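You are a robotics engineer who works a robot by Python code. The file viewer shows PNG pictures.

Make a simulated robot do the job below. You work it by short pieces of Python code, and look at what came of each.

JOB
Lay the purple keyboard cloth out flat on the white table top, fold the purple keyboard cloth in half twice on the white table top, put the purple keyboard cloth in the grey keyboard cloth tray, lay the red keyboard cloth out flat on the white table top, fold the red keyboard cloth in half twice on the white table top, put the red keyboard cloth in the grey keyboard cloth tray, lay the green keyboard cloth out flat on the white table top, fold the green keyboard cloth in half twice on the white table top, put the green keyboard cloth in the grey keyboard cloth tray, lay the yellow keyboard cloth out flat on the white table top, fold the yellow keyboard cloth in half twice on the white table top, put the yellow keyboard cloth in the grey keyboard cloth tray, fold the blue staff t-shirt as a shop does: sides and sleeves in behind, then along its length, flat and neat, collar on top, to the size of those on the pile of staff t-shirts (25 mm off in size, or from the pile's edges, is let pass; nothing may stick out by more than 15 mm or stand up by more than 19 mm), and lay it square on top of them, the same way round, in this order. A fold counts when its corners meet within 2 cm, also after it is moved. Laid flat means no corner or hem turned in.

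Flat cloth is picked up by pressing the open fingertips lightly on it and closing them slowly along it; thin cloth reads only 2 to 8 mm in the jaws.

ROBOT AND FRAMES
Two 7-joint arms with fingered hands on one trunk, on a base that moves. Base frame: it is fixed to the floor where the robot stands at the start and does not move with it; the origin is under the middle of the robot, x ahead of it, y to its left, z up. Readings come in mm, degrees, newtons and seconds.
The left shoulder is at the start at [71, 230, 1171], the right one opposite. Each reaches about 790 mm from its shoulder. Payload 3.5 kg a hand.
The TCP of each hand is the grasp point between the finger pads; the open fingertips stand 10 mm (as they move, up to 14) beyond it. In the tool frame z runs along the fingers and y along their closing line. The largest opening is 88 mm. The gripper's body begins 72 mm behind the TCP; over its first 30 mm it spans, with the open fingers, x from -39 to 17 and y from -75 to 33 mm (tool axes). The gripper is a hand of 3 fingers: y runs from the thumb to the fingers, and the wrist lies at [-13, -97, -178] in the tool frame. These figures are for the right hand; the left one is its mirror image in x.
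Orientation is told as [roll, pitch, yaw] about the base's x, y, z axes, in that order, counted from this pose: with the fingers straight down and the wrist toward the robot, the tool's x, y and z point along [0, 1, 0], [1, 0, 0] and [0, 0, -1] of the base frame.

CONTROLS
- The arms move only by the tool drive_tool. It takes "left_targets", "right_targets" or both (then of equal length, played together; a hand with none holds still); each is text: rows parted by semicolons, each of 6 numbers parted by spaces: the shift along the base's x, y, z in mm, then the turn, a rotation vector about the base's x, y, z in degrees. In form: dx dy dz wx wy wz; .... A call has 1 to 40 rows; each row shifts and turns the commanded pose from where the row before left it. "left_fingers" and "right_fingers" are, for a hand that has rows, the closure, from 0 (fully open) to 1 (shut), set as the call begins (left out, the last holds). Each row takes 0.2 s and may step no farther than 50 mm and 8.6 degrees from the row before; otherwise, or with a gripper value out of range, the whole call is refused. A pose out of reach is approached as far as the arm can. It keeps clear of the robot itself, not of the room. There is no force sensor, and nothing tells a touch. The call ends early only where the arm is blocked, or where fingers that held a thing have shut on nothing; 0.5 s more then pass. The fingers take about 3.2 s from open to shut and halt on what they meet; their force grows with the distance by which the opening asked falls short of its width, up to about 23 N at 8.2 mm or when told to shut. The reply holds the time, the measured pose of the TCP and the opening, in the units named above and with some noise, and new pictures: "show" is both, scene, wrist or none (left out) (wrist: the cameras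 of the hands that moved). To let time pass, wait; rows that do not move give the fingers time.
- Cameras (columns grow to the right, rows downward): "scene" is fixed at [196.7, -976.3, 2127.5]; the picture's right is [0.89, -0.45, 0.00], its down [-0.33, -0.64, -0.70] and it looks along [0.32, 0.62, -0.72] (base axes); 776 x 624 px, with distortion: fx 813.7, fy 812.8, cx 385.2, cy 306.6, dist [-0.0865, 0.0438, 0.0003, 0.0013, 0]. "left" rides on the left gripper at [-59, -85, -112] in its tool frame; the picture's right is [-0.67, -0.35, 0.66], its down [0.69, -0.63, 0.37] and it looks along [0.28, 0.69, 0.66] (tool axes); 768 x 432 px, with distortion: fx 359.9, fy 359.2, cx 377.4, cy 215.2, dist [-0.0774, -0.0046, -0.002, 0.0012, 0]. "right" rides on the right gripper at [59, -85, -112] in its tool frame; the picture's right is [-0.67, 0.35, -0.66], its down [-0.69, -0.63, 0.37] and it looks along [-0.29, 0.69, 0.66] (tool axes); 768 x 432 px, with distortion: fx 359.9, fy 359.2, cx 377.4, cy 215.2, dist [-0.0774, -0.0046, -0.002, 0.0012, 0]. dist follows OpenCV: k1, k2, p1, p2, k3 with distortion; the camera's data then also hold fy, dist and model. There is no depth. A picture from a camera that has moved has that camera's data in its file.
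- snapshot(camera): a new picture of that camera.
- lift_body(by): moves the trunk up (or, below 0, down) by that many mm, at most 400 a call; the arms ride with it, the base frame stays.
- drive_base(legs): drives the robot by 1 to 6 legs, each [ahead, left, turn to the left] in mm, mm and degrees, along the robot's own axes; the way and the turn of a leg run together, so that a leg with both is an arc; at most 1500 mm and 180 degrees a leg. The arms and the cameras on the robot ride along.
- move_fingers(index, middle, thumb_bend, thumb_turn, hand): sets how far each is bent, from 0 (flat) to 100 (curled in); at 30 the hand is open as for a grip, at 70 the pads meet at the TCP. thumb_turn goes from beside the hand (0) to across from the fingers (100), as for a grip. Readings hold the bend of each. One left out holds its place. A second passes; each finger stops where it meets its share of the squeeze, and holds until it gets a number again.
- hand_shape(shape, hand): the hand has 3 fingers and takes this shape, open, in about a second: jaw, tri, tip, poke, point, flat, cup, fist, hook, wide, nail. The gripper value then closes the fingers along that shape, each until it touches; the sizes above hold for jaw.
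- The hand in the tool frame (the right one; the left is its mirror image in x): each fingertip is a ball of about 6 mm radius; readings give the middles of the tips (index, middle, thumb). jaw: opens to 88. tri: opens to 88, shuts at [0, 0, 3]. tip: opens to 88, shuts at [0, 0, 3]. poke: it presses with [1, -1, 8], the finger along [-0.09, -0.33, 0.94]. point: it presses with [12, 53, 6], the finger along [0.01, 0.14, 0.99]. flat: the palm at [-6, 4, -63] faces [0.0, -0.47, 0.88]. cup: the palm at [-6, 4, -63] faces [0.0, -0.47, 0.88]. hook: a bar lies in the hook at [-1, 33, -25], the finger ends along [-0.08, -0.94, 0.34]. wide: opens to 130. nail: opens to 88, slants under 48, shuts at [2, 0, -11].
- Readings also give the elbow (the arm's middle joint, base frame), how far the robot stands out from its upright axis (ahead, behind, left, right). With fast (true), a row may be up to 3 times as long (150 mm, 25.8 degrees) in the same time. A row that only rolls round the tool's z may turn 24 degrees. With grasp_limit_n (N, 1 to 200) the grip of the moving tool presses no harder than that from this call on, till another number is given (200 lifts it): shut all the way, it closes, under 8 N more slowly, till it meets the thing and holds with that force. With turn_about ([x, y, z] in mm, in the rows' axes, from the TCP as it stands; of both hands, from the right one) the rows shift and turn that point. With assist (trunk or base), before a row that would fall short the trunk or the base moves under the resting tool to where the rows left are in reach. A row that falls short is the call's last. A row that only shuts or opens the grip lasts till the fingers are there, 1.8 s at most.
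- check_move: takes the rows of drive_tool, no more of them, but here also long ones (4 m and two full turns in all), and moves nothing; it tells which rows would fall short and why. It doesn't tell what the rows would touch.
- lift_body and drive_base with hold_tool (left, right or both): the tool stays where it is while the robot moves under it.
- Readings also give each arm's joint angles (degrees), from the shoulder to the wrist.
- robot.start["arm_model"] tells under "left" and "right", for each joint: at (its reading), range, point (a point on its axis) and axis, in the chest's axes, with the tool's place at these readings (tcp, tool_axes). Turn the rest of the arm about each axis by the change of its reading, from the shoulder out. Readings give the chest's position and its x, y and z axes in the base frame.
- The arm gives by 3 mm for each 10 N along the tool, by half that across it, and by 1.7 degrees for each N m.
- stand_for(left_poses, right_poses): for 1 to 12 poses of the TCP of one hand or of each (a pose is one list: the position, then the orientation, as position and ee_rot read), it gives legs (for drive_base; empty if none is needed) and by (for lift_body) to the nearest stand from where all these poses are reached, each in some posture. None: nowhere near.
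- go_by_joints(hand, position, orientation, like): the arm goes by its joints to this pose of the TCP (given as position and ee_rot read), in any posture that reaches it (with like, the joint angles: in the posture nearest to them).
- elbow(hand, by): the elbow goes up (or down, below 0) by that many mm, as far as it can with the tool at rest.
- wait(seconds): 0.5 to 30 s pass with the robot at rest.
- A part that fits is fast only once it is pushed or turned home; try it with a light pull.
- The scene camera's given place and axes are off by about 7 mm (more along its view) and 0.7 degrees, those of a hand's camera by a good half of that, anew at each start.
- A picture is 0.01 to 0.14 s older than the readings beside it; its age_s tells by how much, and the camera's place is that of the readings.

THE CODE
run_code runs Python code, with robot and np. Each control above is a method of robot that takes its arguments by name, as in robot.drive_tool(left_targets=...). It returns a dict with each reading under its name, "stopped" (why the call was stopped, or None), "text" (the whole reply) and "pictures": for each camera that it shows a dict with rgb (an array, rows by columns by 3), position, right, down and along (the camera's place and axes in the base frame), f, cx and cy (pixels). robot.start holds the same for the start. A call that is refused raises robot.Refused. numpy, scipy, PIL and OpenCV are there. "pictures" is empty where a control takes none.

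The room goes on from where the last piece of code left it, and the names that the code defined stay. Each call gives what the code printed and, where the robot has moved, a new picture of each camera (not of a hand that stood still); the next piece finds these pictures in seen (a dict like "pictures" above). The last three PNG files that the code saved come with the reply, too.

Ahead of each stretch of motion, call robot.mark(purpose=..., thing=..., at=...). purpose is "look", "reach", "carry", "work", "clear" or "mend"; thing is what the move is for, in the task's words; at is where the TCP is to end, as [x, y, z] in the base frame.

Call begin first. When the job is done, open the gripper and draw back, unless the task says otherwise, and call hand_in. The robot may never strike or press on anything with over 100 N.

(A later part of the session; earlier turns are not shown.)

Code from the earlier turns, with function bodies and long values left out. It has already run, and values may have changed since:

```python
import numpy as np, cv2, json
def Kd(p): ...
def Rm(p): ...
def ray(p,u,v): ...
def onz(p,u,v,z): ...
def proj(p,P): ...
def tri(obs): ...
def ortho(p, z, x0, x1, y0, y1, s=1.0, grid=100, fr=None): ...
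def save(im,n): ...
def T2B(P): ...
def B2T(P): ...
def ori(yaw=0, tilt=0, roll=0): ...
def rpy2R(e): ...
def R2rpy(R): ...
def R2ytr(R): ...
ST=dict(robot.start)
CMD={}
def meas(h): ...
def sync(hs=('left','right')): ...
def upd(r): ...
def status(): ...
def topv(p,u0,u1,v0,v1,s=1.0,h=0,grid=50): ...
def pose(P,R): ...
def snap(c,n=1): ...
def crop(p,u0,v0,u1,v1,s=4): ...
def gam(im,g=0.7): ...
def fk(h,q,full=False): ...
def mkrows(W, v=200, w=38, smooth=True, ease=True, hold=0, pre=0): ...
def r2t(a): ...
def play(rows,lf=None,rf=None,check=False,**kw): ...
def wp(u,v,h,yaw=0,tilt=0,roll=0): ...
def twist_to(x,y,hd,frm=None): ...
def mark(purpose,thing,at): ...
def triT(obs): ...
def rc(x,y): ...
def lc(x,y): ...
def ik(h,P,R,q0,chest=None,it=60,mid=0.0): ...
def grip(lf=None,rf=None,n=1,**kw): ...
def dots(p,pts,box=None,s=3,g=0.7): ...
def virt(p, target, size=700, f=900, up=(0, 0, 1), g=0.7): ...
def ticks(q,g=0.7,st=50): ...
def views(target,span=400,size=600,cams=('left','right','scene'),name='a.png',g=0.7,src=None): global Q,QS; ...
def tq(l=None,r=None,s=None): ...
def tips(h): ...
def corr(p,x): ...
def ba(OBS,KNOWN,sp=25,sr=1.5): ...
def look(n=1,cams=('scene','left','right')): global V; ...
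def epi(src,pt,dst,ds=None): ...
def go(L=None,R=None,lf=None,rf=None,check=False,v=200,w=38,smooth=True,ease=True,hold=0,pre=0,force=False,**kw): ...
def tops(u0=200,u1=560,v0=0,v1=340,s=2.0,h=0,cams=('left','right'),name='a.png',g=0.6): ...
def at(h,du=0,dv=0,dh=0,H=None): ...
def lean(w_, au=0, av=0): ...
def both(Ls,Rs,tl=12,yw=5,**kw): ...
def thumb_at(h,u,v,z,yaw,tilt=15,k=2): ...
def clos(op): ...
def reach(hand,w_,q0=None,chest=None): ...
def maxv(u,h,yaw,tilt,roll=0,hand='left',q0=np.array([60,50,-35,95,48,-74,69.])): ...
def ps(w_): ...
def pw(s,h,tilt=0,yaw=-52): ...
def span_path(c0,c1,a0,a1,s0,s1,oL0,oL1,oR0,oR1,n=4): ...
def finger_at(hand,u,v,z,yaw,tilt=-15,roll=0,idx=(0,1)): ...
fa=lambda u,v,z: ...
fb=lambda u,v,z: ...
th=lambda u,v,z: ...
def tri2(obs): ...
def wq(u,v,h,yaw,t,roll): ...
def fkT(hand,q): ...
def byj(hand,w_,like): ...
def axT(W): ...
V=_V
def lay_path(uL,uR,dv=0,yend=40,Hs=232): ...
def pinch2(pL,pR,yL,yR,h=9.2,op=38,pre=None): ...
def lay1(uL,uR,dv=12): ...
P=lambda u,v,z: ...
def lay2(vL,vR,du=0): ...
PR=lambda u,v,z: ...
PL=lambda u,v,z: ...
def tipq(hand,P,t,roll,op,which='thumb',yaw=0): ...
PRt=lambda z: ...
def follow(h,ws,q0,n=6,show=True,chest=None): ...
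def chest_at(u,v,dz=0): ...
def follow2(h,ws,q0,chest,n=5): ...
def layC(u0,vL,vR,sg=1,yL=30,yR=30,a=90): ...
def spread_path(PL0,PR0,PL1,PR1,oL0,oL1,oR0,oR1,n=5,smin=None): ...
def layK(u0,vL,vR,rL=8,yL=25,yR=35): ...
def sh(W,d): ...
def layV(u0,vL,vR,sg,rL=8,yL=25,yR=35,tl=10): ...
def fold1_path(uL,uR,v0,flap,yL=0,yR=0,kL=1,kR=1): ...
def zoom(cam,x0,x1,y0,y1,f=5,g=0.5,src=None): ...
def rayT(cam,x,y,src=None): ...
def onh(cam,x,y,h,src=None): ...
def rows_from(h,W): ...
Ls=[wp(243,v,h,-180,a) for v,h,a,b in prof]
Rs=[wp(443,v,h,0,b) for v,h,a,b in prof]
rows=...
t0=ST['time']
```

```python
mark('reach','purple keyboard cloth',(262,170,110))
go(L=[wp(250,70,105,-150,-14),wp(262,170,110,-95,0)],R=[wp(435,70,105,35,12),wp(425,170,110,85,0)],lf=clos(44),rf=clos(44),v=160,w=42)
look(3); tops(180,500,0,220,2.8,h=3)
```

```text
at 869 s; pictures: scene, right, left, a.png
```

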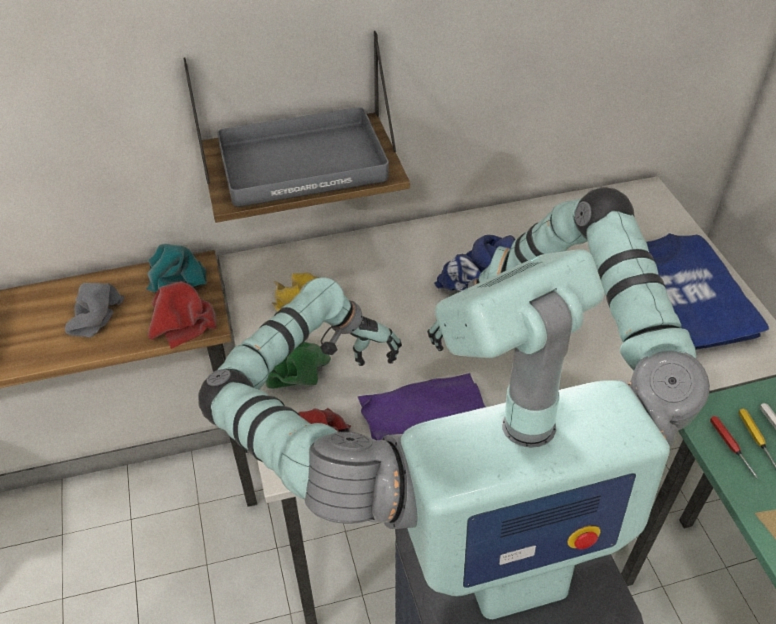

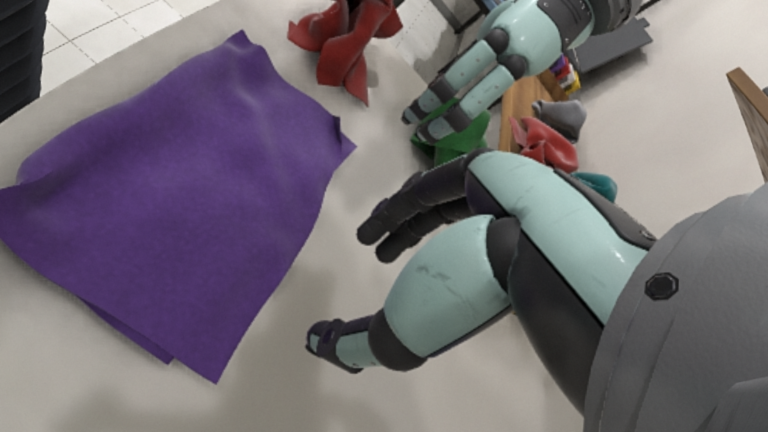

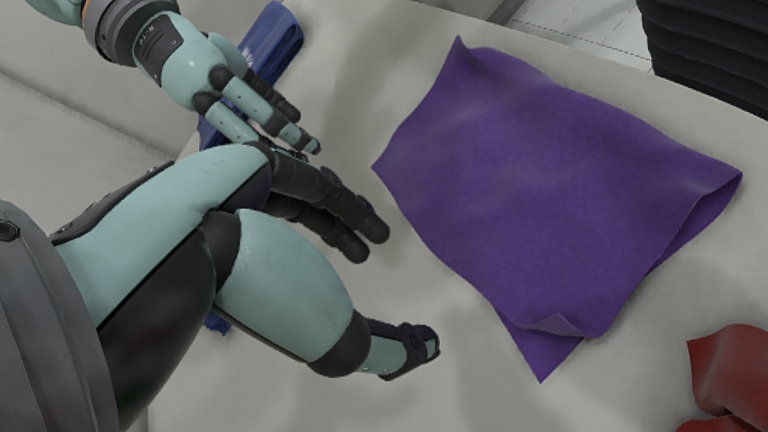

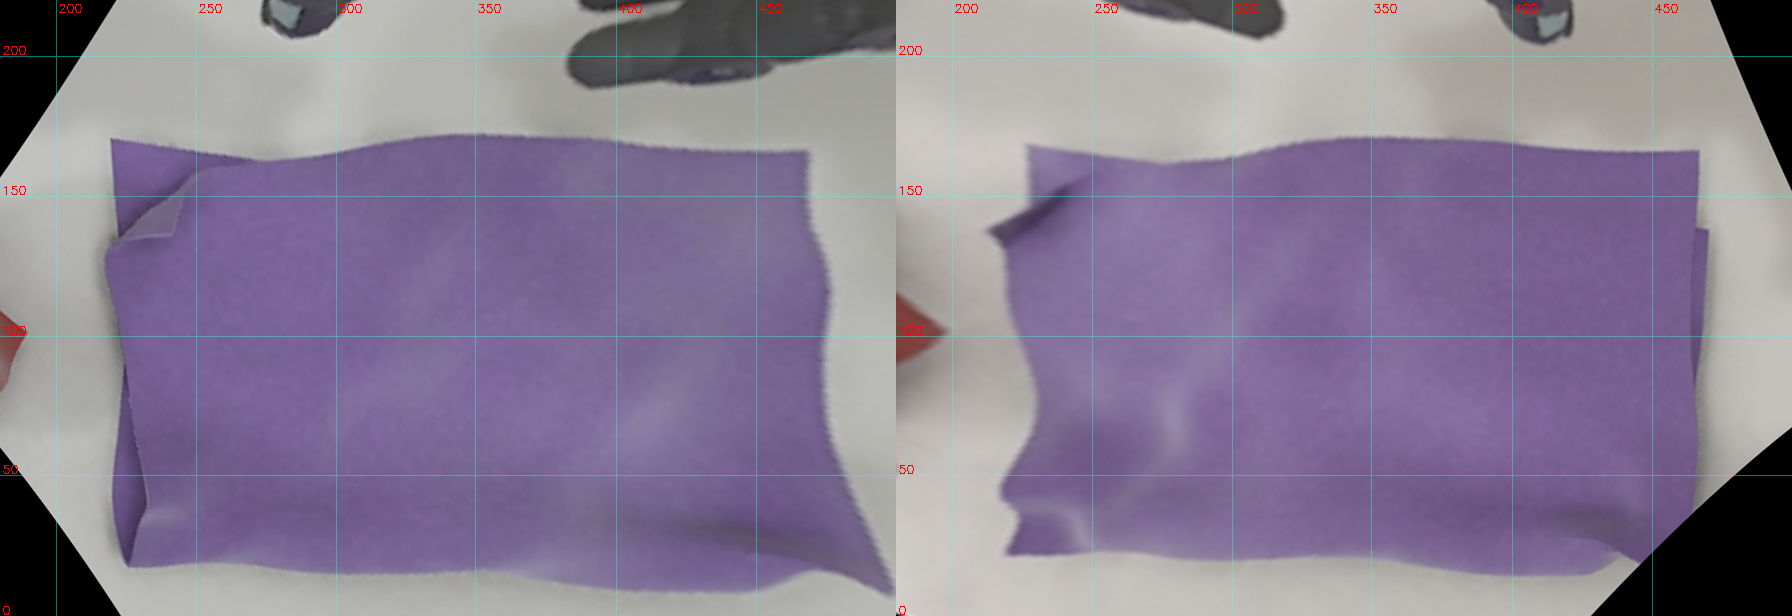

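```python
look(8)
save(np.hstack([zoom('right',70,270,260,400,6,0.5),zoom('left',350,490,20,195,4.8,0.5)[:840]]),'a.png')
save(np.hstack([zoom('left',470,650,240,400,5,0.5),zoom('right',270,380,80,200,6.67,0.5)[:800]]),'b.png')
for nm,l,r in[('topR',(372,167),(217,382)),('lowL',(540,383),(356,147)),('curl',(558,313),(339,117))]:
    print(nm,tri2([(V['left'],l),(V['right'],r)]))
```

```text
topR (array([465.5, 165.5,   3.7]), [0.7, 0.7])
lowL (array([220.6, 171.1,  -3.1]), [0.9, 0.9])
curl (array([235.7, 134.8,  20.2]), [0.3, 0.3])
at 869 s; pictures: a.png, b.png
```

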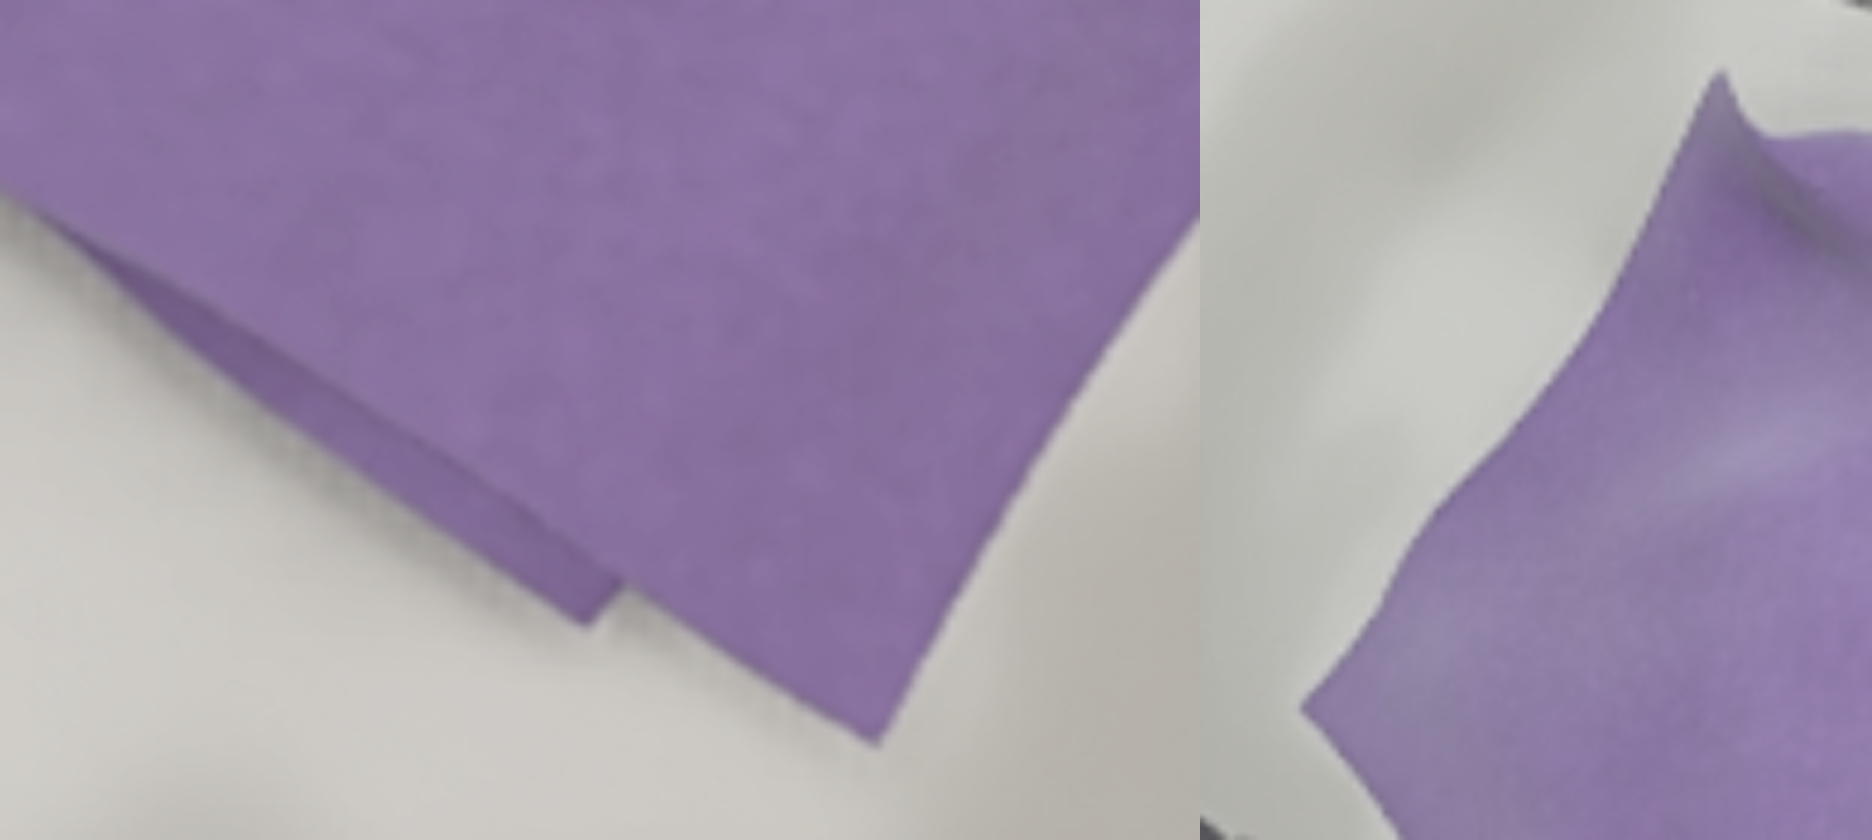

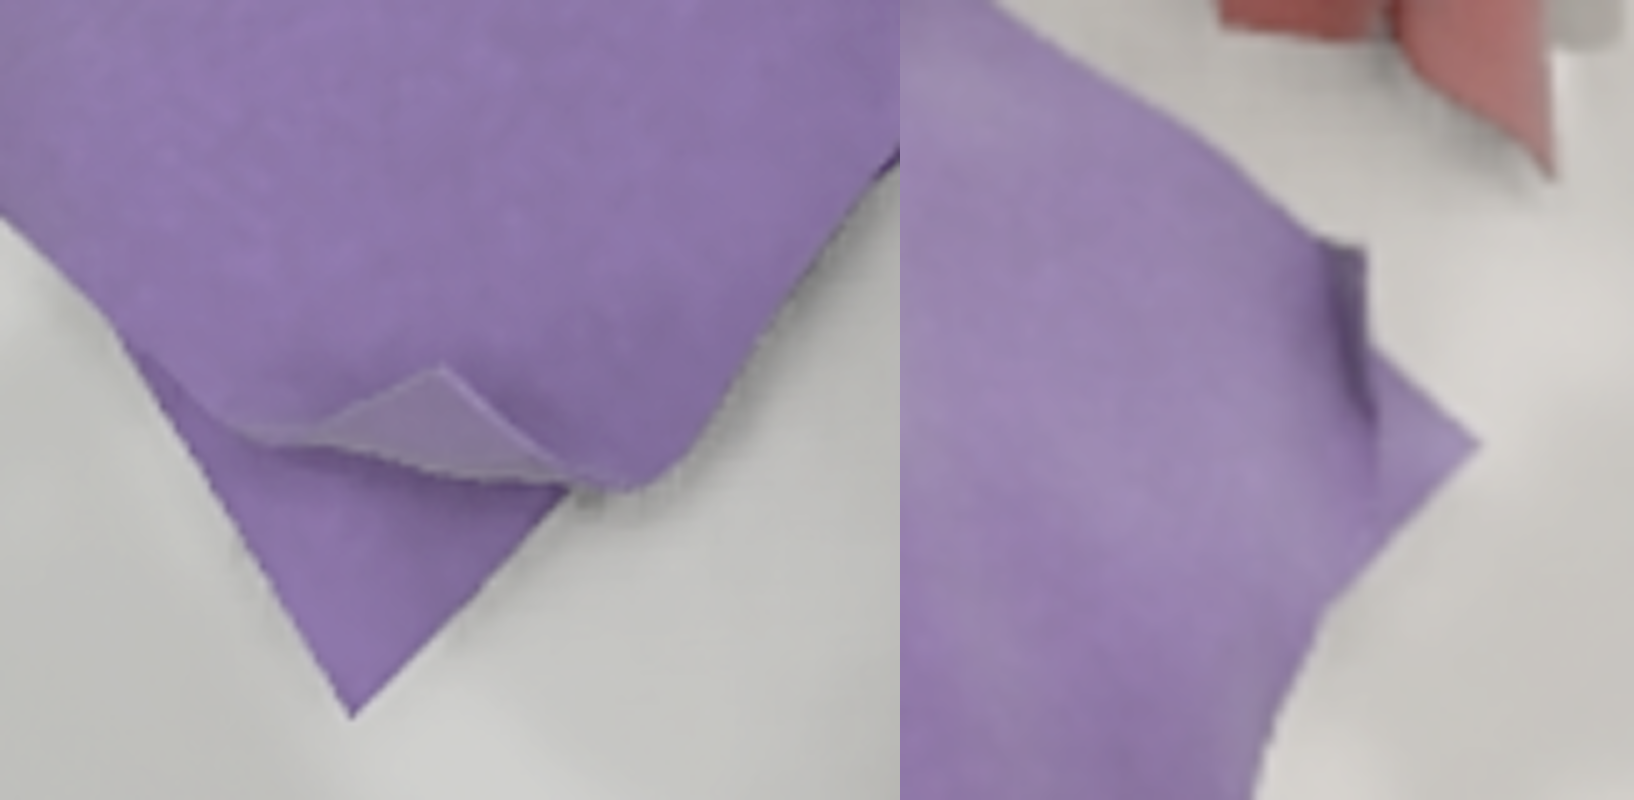

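```python
mark('mend','purple keyboard cloth',(234,141,15))
go(L=[wp(245,150,85,-30,5),wp(234,141,45,32,8)],R=[wp(432,160,80,88,1),wp(435.5,154,30,90,1.5)],lf=clos(28),rf=clos(38),v=120,w=42)
look(2); status(); views((235,140,14),90,cams=('left','right'))
save(gam(topv(V['right'],380,500,100,200,6,3),0.6),'b.png')
```

```text
left T [234.7 141.5  44.6] ytr [31.9  8.   0. ] open 26.6 err [ 0.7  0.5 -0.4] elbow [  47.9 -121.8  163. ] q [  33.   19.  -48.  102.   33. -127.  127.]
right T [436.8 154.7  29.6] ytr [90.2  1.5  0.1] open 38.1 err [ 1.3  0.7 -0.4] elbow [641.9  27.8 438. ] q [  96.   34. -135.   79.   12.   30.   54.]
t 873.6 base [ 345.5 -329.6] 0.1 chest [ 345.8 -326.6  415.1] bow 5.4 [-271.0, 184.0] stopped None
at 874 s; pictures: scene, right, left, a.png, b.png
```

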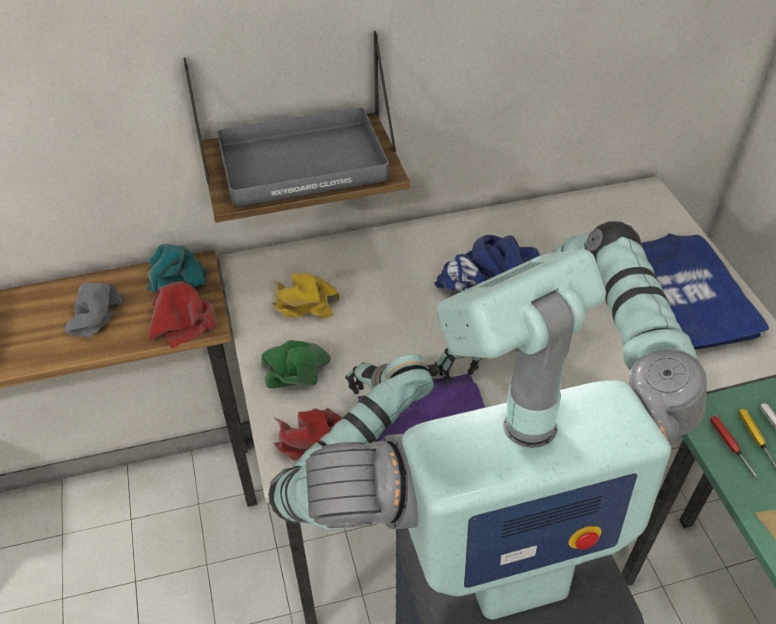

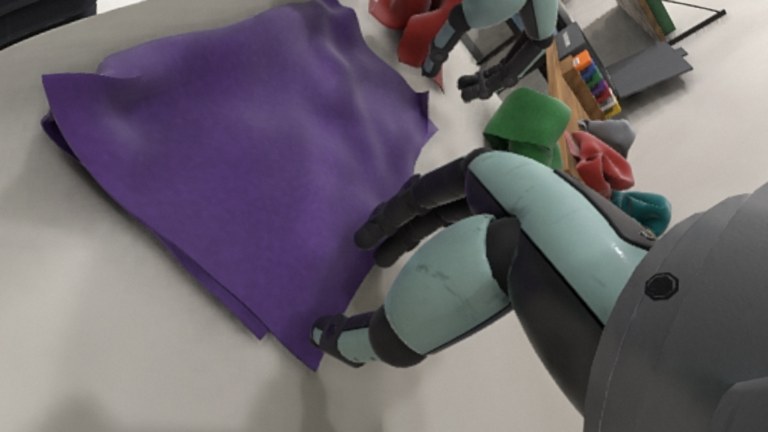

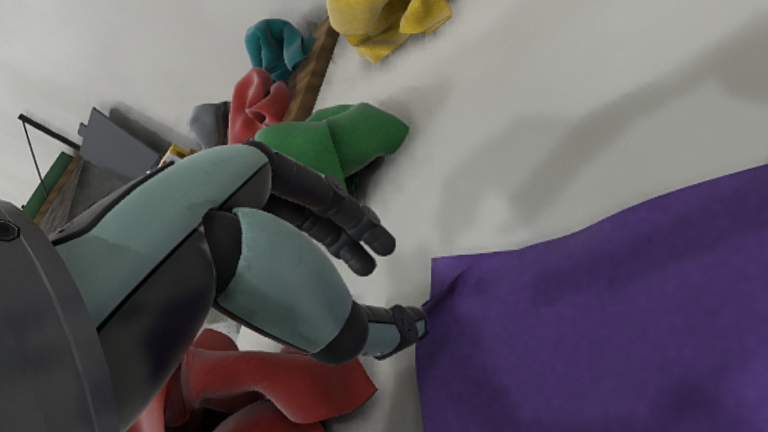

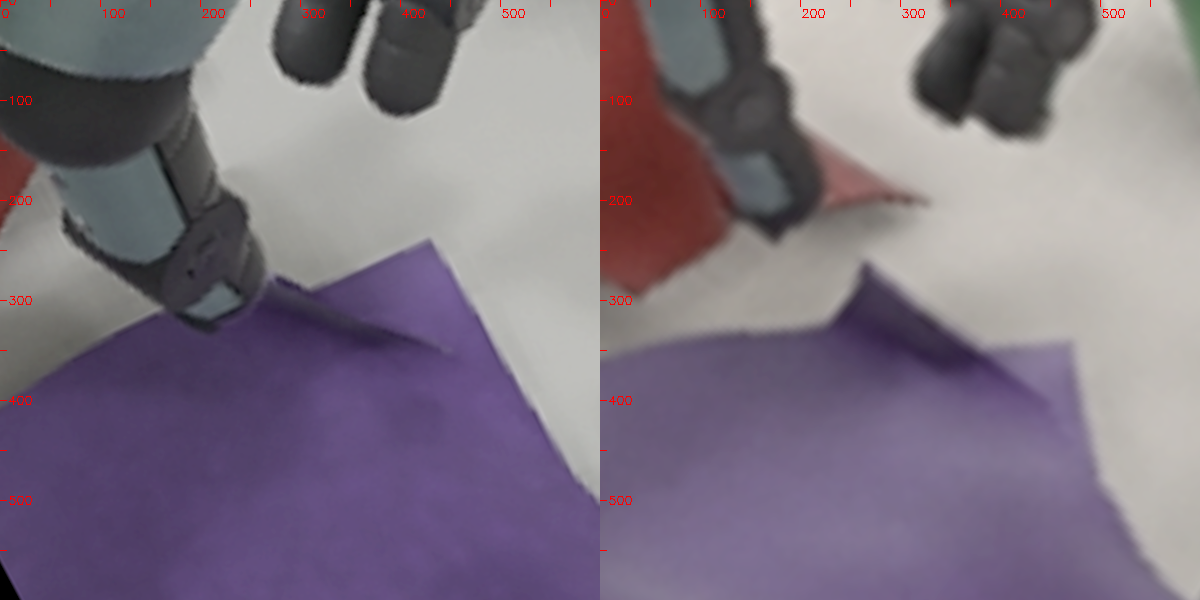

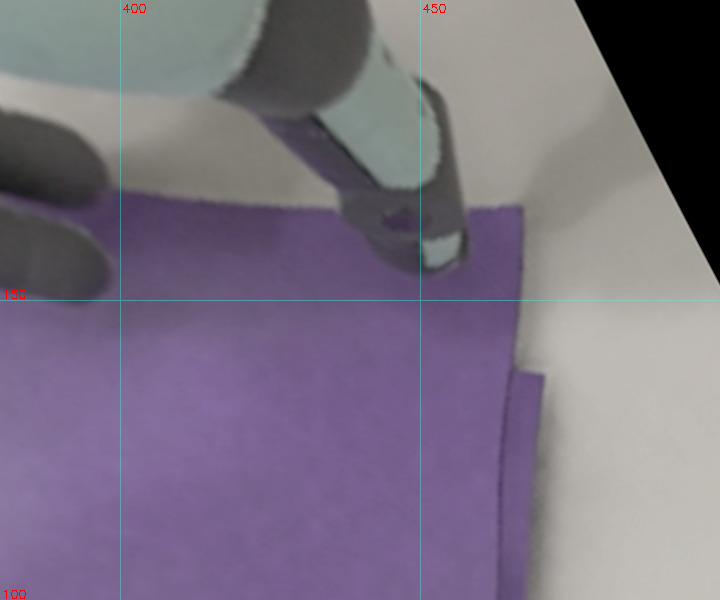

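```python
print(tq(l=(275,278),r=(265,262)),tq(l=(450,352),r=(455,410)))
go(L=[wp(236,141,15.5,34,8)],R=[wp(435,155,9.2,90,1.5)],v=60)
def close_shift(hs,op,dirs,lf=None,rf=None,rate=13.7,closing=True):
    n=int(np.ceil(op/2/rate/0.2)); rows={}
    for h in hs:
        d_=dirs.get(h); rr=np.zeros((n+2,6))
        if d_ is not None:
            rr[:n,:3]=CMD[h][1]@np.array([0,d_*op/2/n,0])
        rows[h]=rr
    return play(rows,lf,rf)
close_shift(['left','right'],38,{'right':+1},lf=1.0,rf=1.0)
status()
go(L=[at('left',0,-4,14)],R=[at('right',0,-4,18)],v=60)
look(2); save(np.hstack([zoom('left',300,560,200,400,4),zoom('right',200,460,200,400,4)]),'a.png')
```

```text
(array([235.2, 135.3,  20.9]), [0.6, 0.6]) (array([243.9, 162.4,  -1.6]), [0.2, 0.2])
left T [236.7 140.6  15.4] ytr [33.8  8.2 -0.2] open 0.0 err [ 0.7 -0.4 -0.1] elbow [  51.7 -125.1  161. ] q [  32.   18.  -50.   97.   29. -122.  129.]
right T [417.1 156.2  12.1] ytr [90.2  1.4 -0.1] open 0.0 err [1.1 1.2 2.4] elbow [625.   30.4 419. ] q [  94.   30. -134.   75.   13.   30.   55.]
t 877.2 base [ 345.5 -329.6] 0.1 chest [ 345.8 -327.7  415. ] bow 5.3 [-271.0, 184.0] stopped None
at 878 s; pictures: scene, right, left
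```

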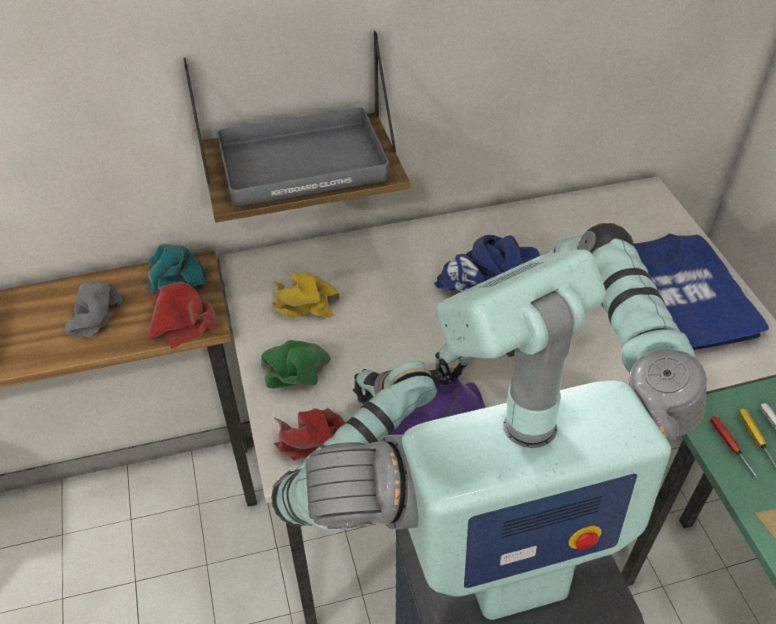

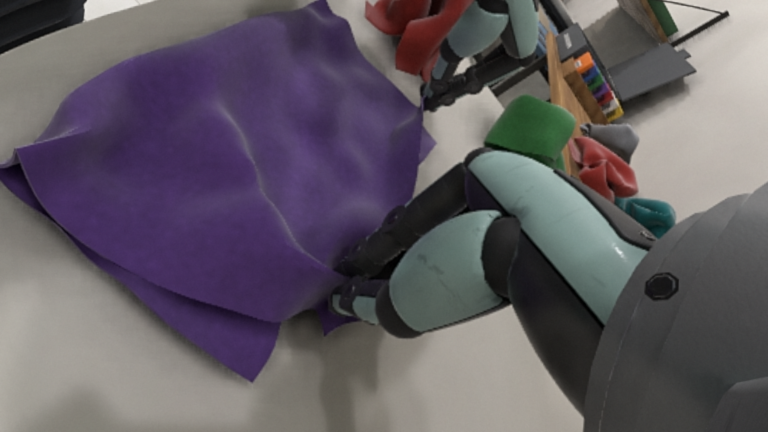

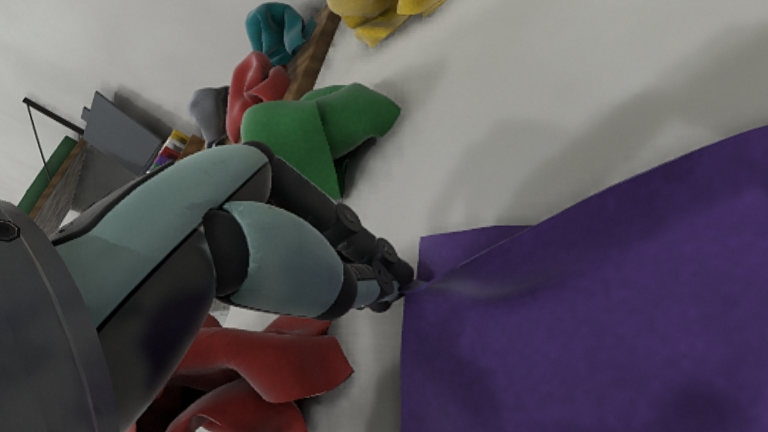

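```python
mark('mend','purple keyboard cloth',(232,15,104))
L_=[wp(235,108,58,34,-8),wp(233,65,88,34,-28),wp(232,18,104,34,-50)]
R_=[wp(417,118,56,90,0),wp(416,66,86,88,0),wp(415,2,100,85,0)]
go(L=L_,R=R_,v=110); status()
look(3); tops(180,500,-30,220,2.8,h=1.5)
```

```text
left T [232.4  18.8 104.3] ytr [ 33.7 -50.1  -0.5] open 0.0 err [0.4 0.8 0.3] elbow [-68.  -75.5 273. ] q [  47.   47.  -50.  113.  114. -116.  139.]
right T [415.7   3.  100.1] ytr [85.3  0.2  0. ] open 0.0 err [0.7 1.  0.1] elbow [701.7   0.5 497. ] q [ 104.   50. -128.  126.   24.  -10.   64.]
t 881.4 base [ 345.5 -329.5] 0.1 chest [ 345.4 -326.5  414.5] bow 5.4 [-271.0, 184.0] stopped None
at 881 s; pictures: scene, right, left, a.png
```

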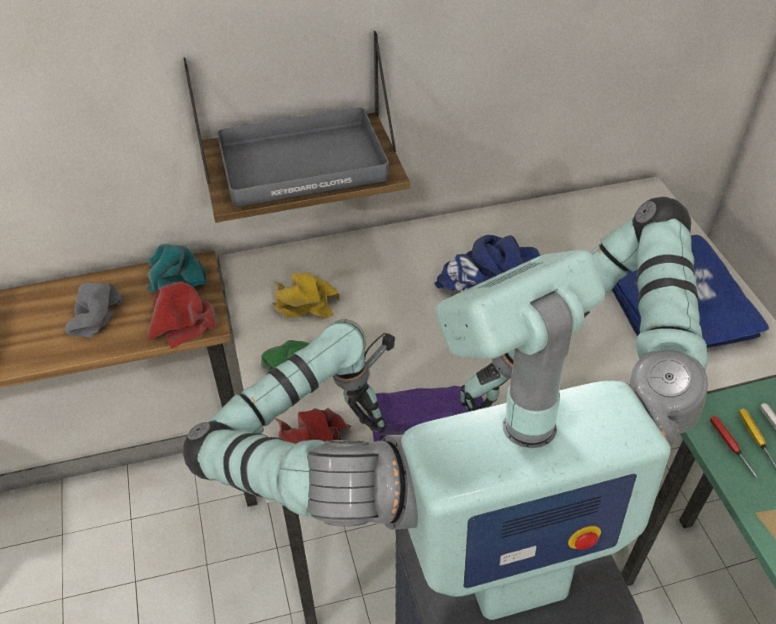

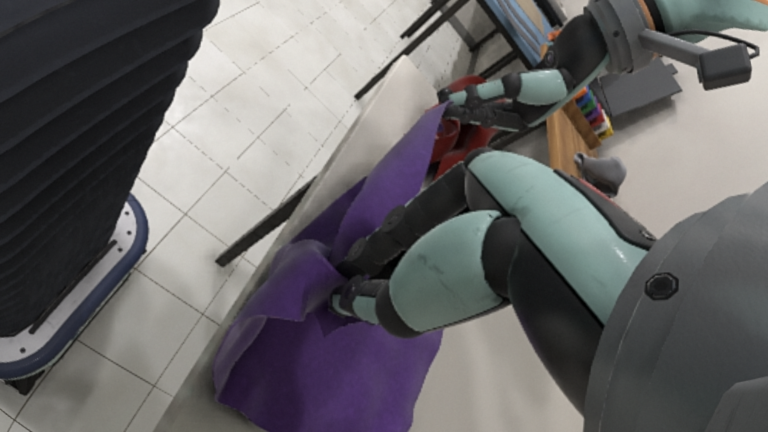

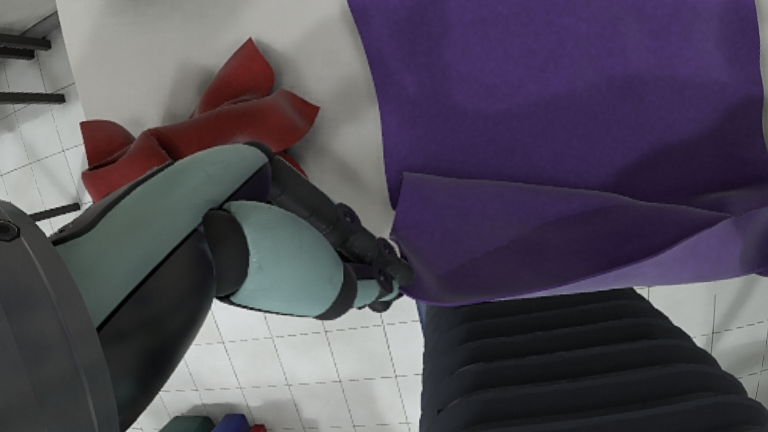

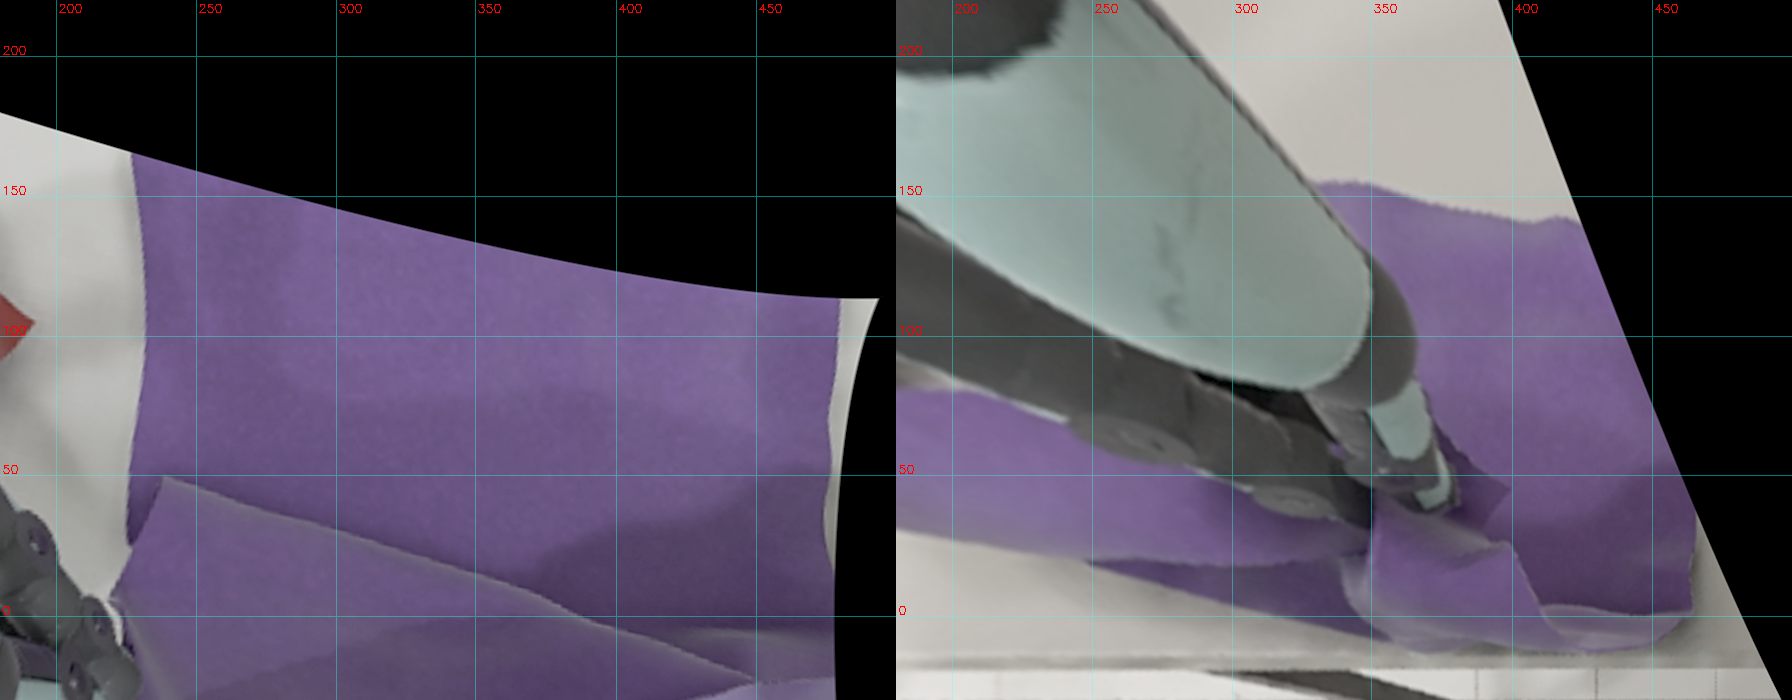

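```python
L_=[wp(233,55,116,34,-50),wp(234,90,92,34,-50),wp(235,120,60,34,-50)]
R_=[wp(415,35,116,84,0),wp(415,70,90,83,0),wp(415,98,58,83,0)]
go(L=L_,R=R_,v=100)
look(3); tops(180,500,-30,220,2.8,h=1.5)
```

```text
at 884 s; pictures: scene, right, left, a.png
```

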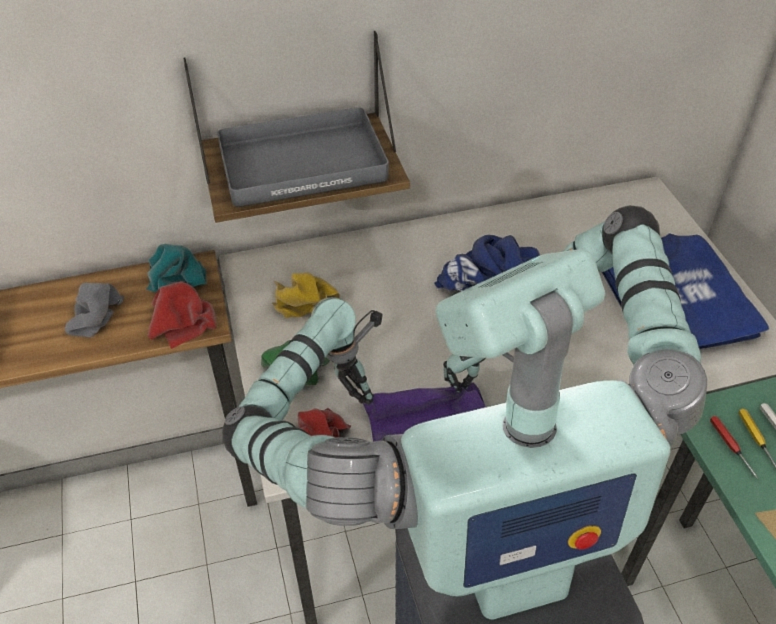

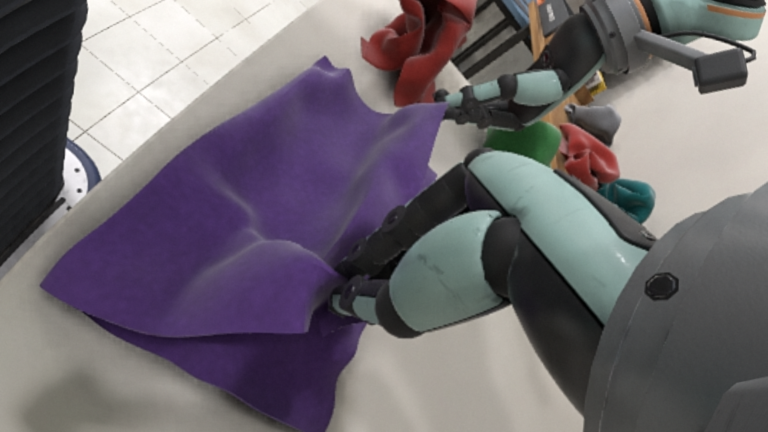

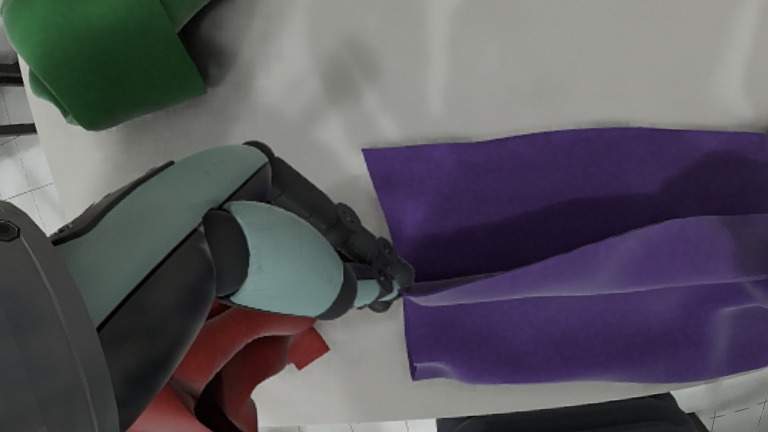

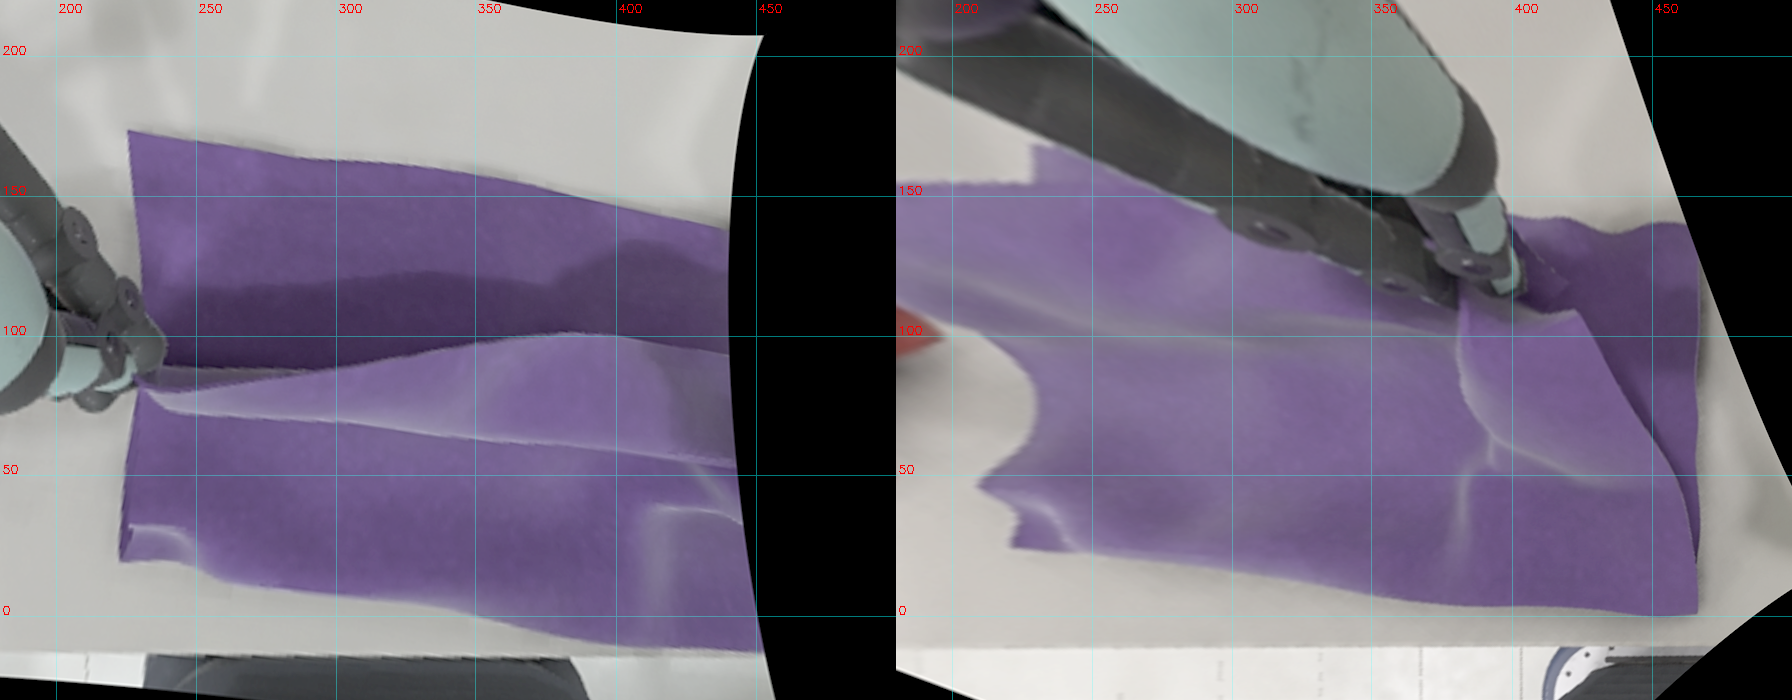

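```python
L_=[wp(233.5,145,40,34,-50),wp(232.5,163,24,34,-52),wp(232.5,166,21,34,-52)]
R_=[wp(416,119,35,83,0.5),wp(416.5,133,17,82.5,1.5),wp(416.5,135,10.2,82.5,1.5)]
go(L=L_,R=R_,v=70)
look(3); tops(180,500,-30,220,2.8,h=3)
```

```text
at 886 s; pictures: scene, right, left, a.png
```

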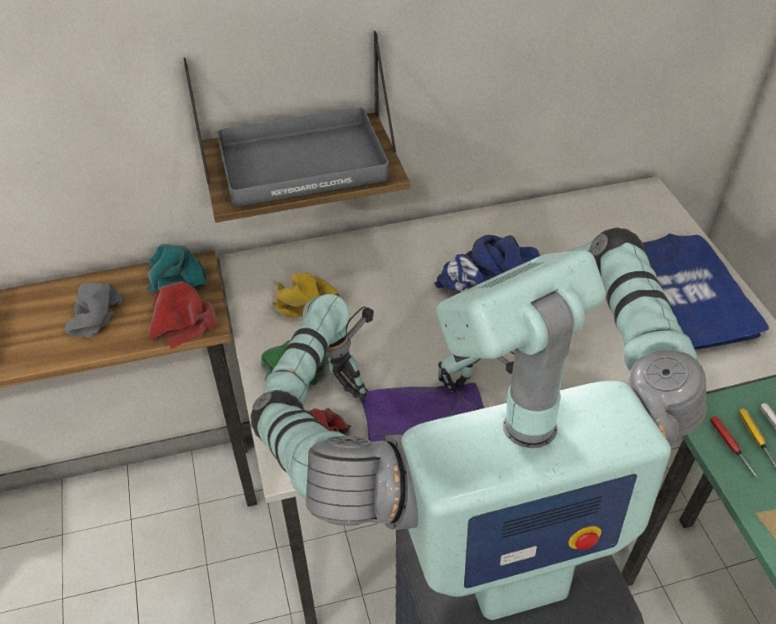

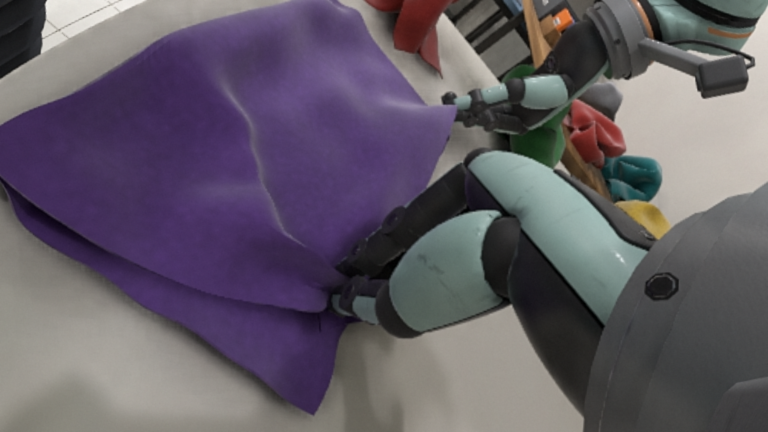

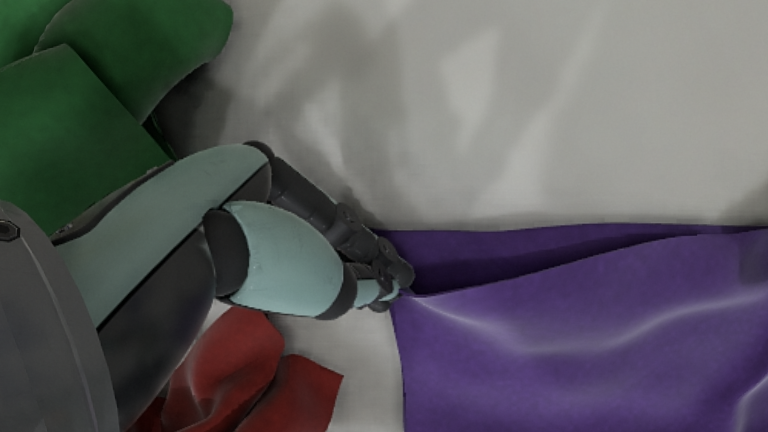

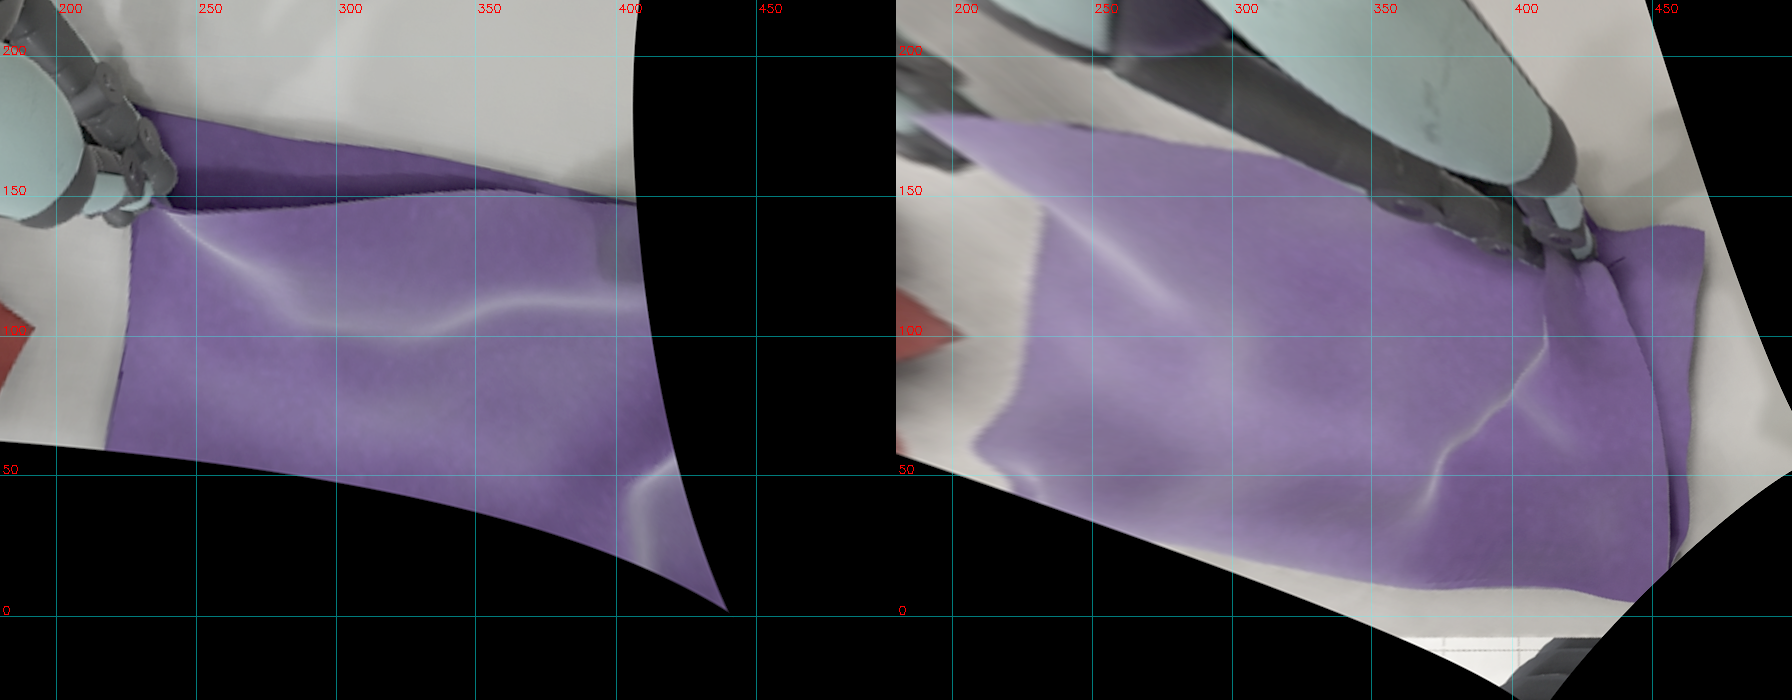

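```python
def shift_rows(h,dist,n,rate=13.7):
    rr=np.zeros((n,6)); left=abs(dist)
    for i in range(n):
        s=min(left,rate*0.2); left-=s
        rr[i,:3]=CMD[h][1]@np.array([0,np.sign(dist)*s,0])
    return rr
play({'left':shift_rows('left',-11,9),'right':shift_rows('right',-20,9)},clos(22),clos(40))
mark('clear','purple keyboard cloth',(440,132,45))
go(L=[at('left',-9,13,8),at('left',-14,20,32)],R=[at('right',0,0,10),at('right',2,4,36)],v=70)
look(3); tops(180,500,-30,220,2.8,h=3)
```

```text
at 889 s; pictures: scene, right, left, a.png
```

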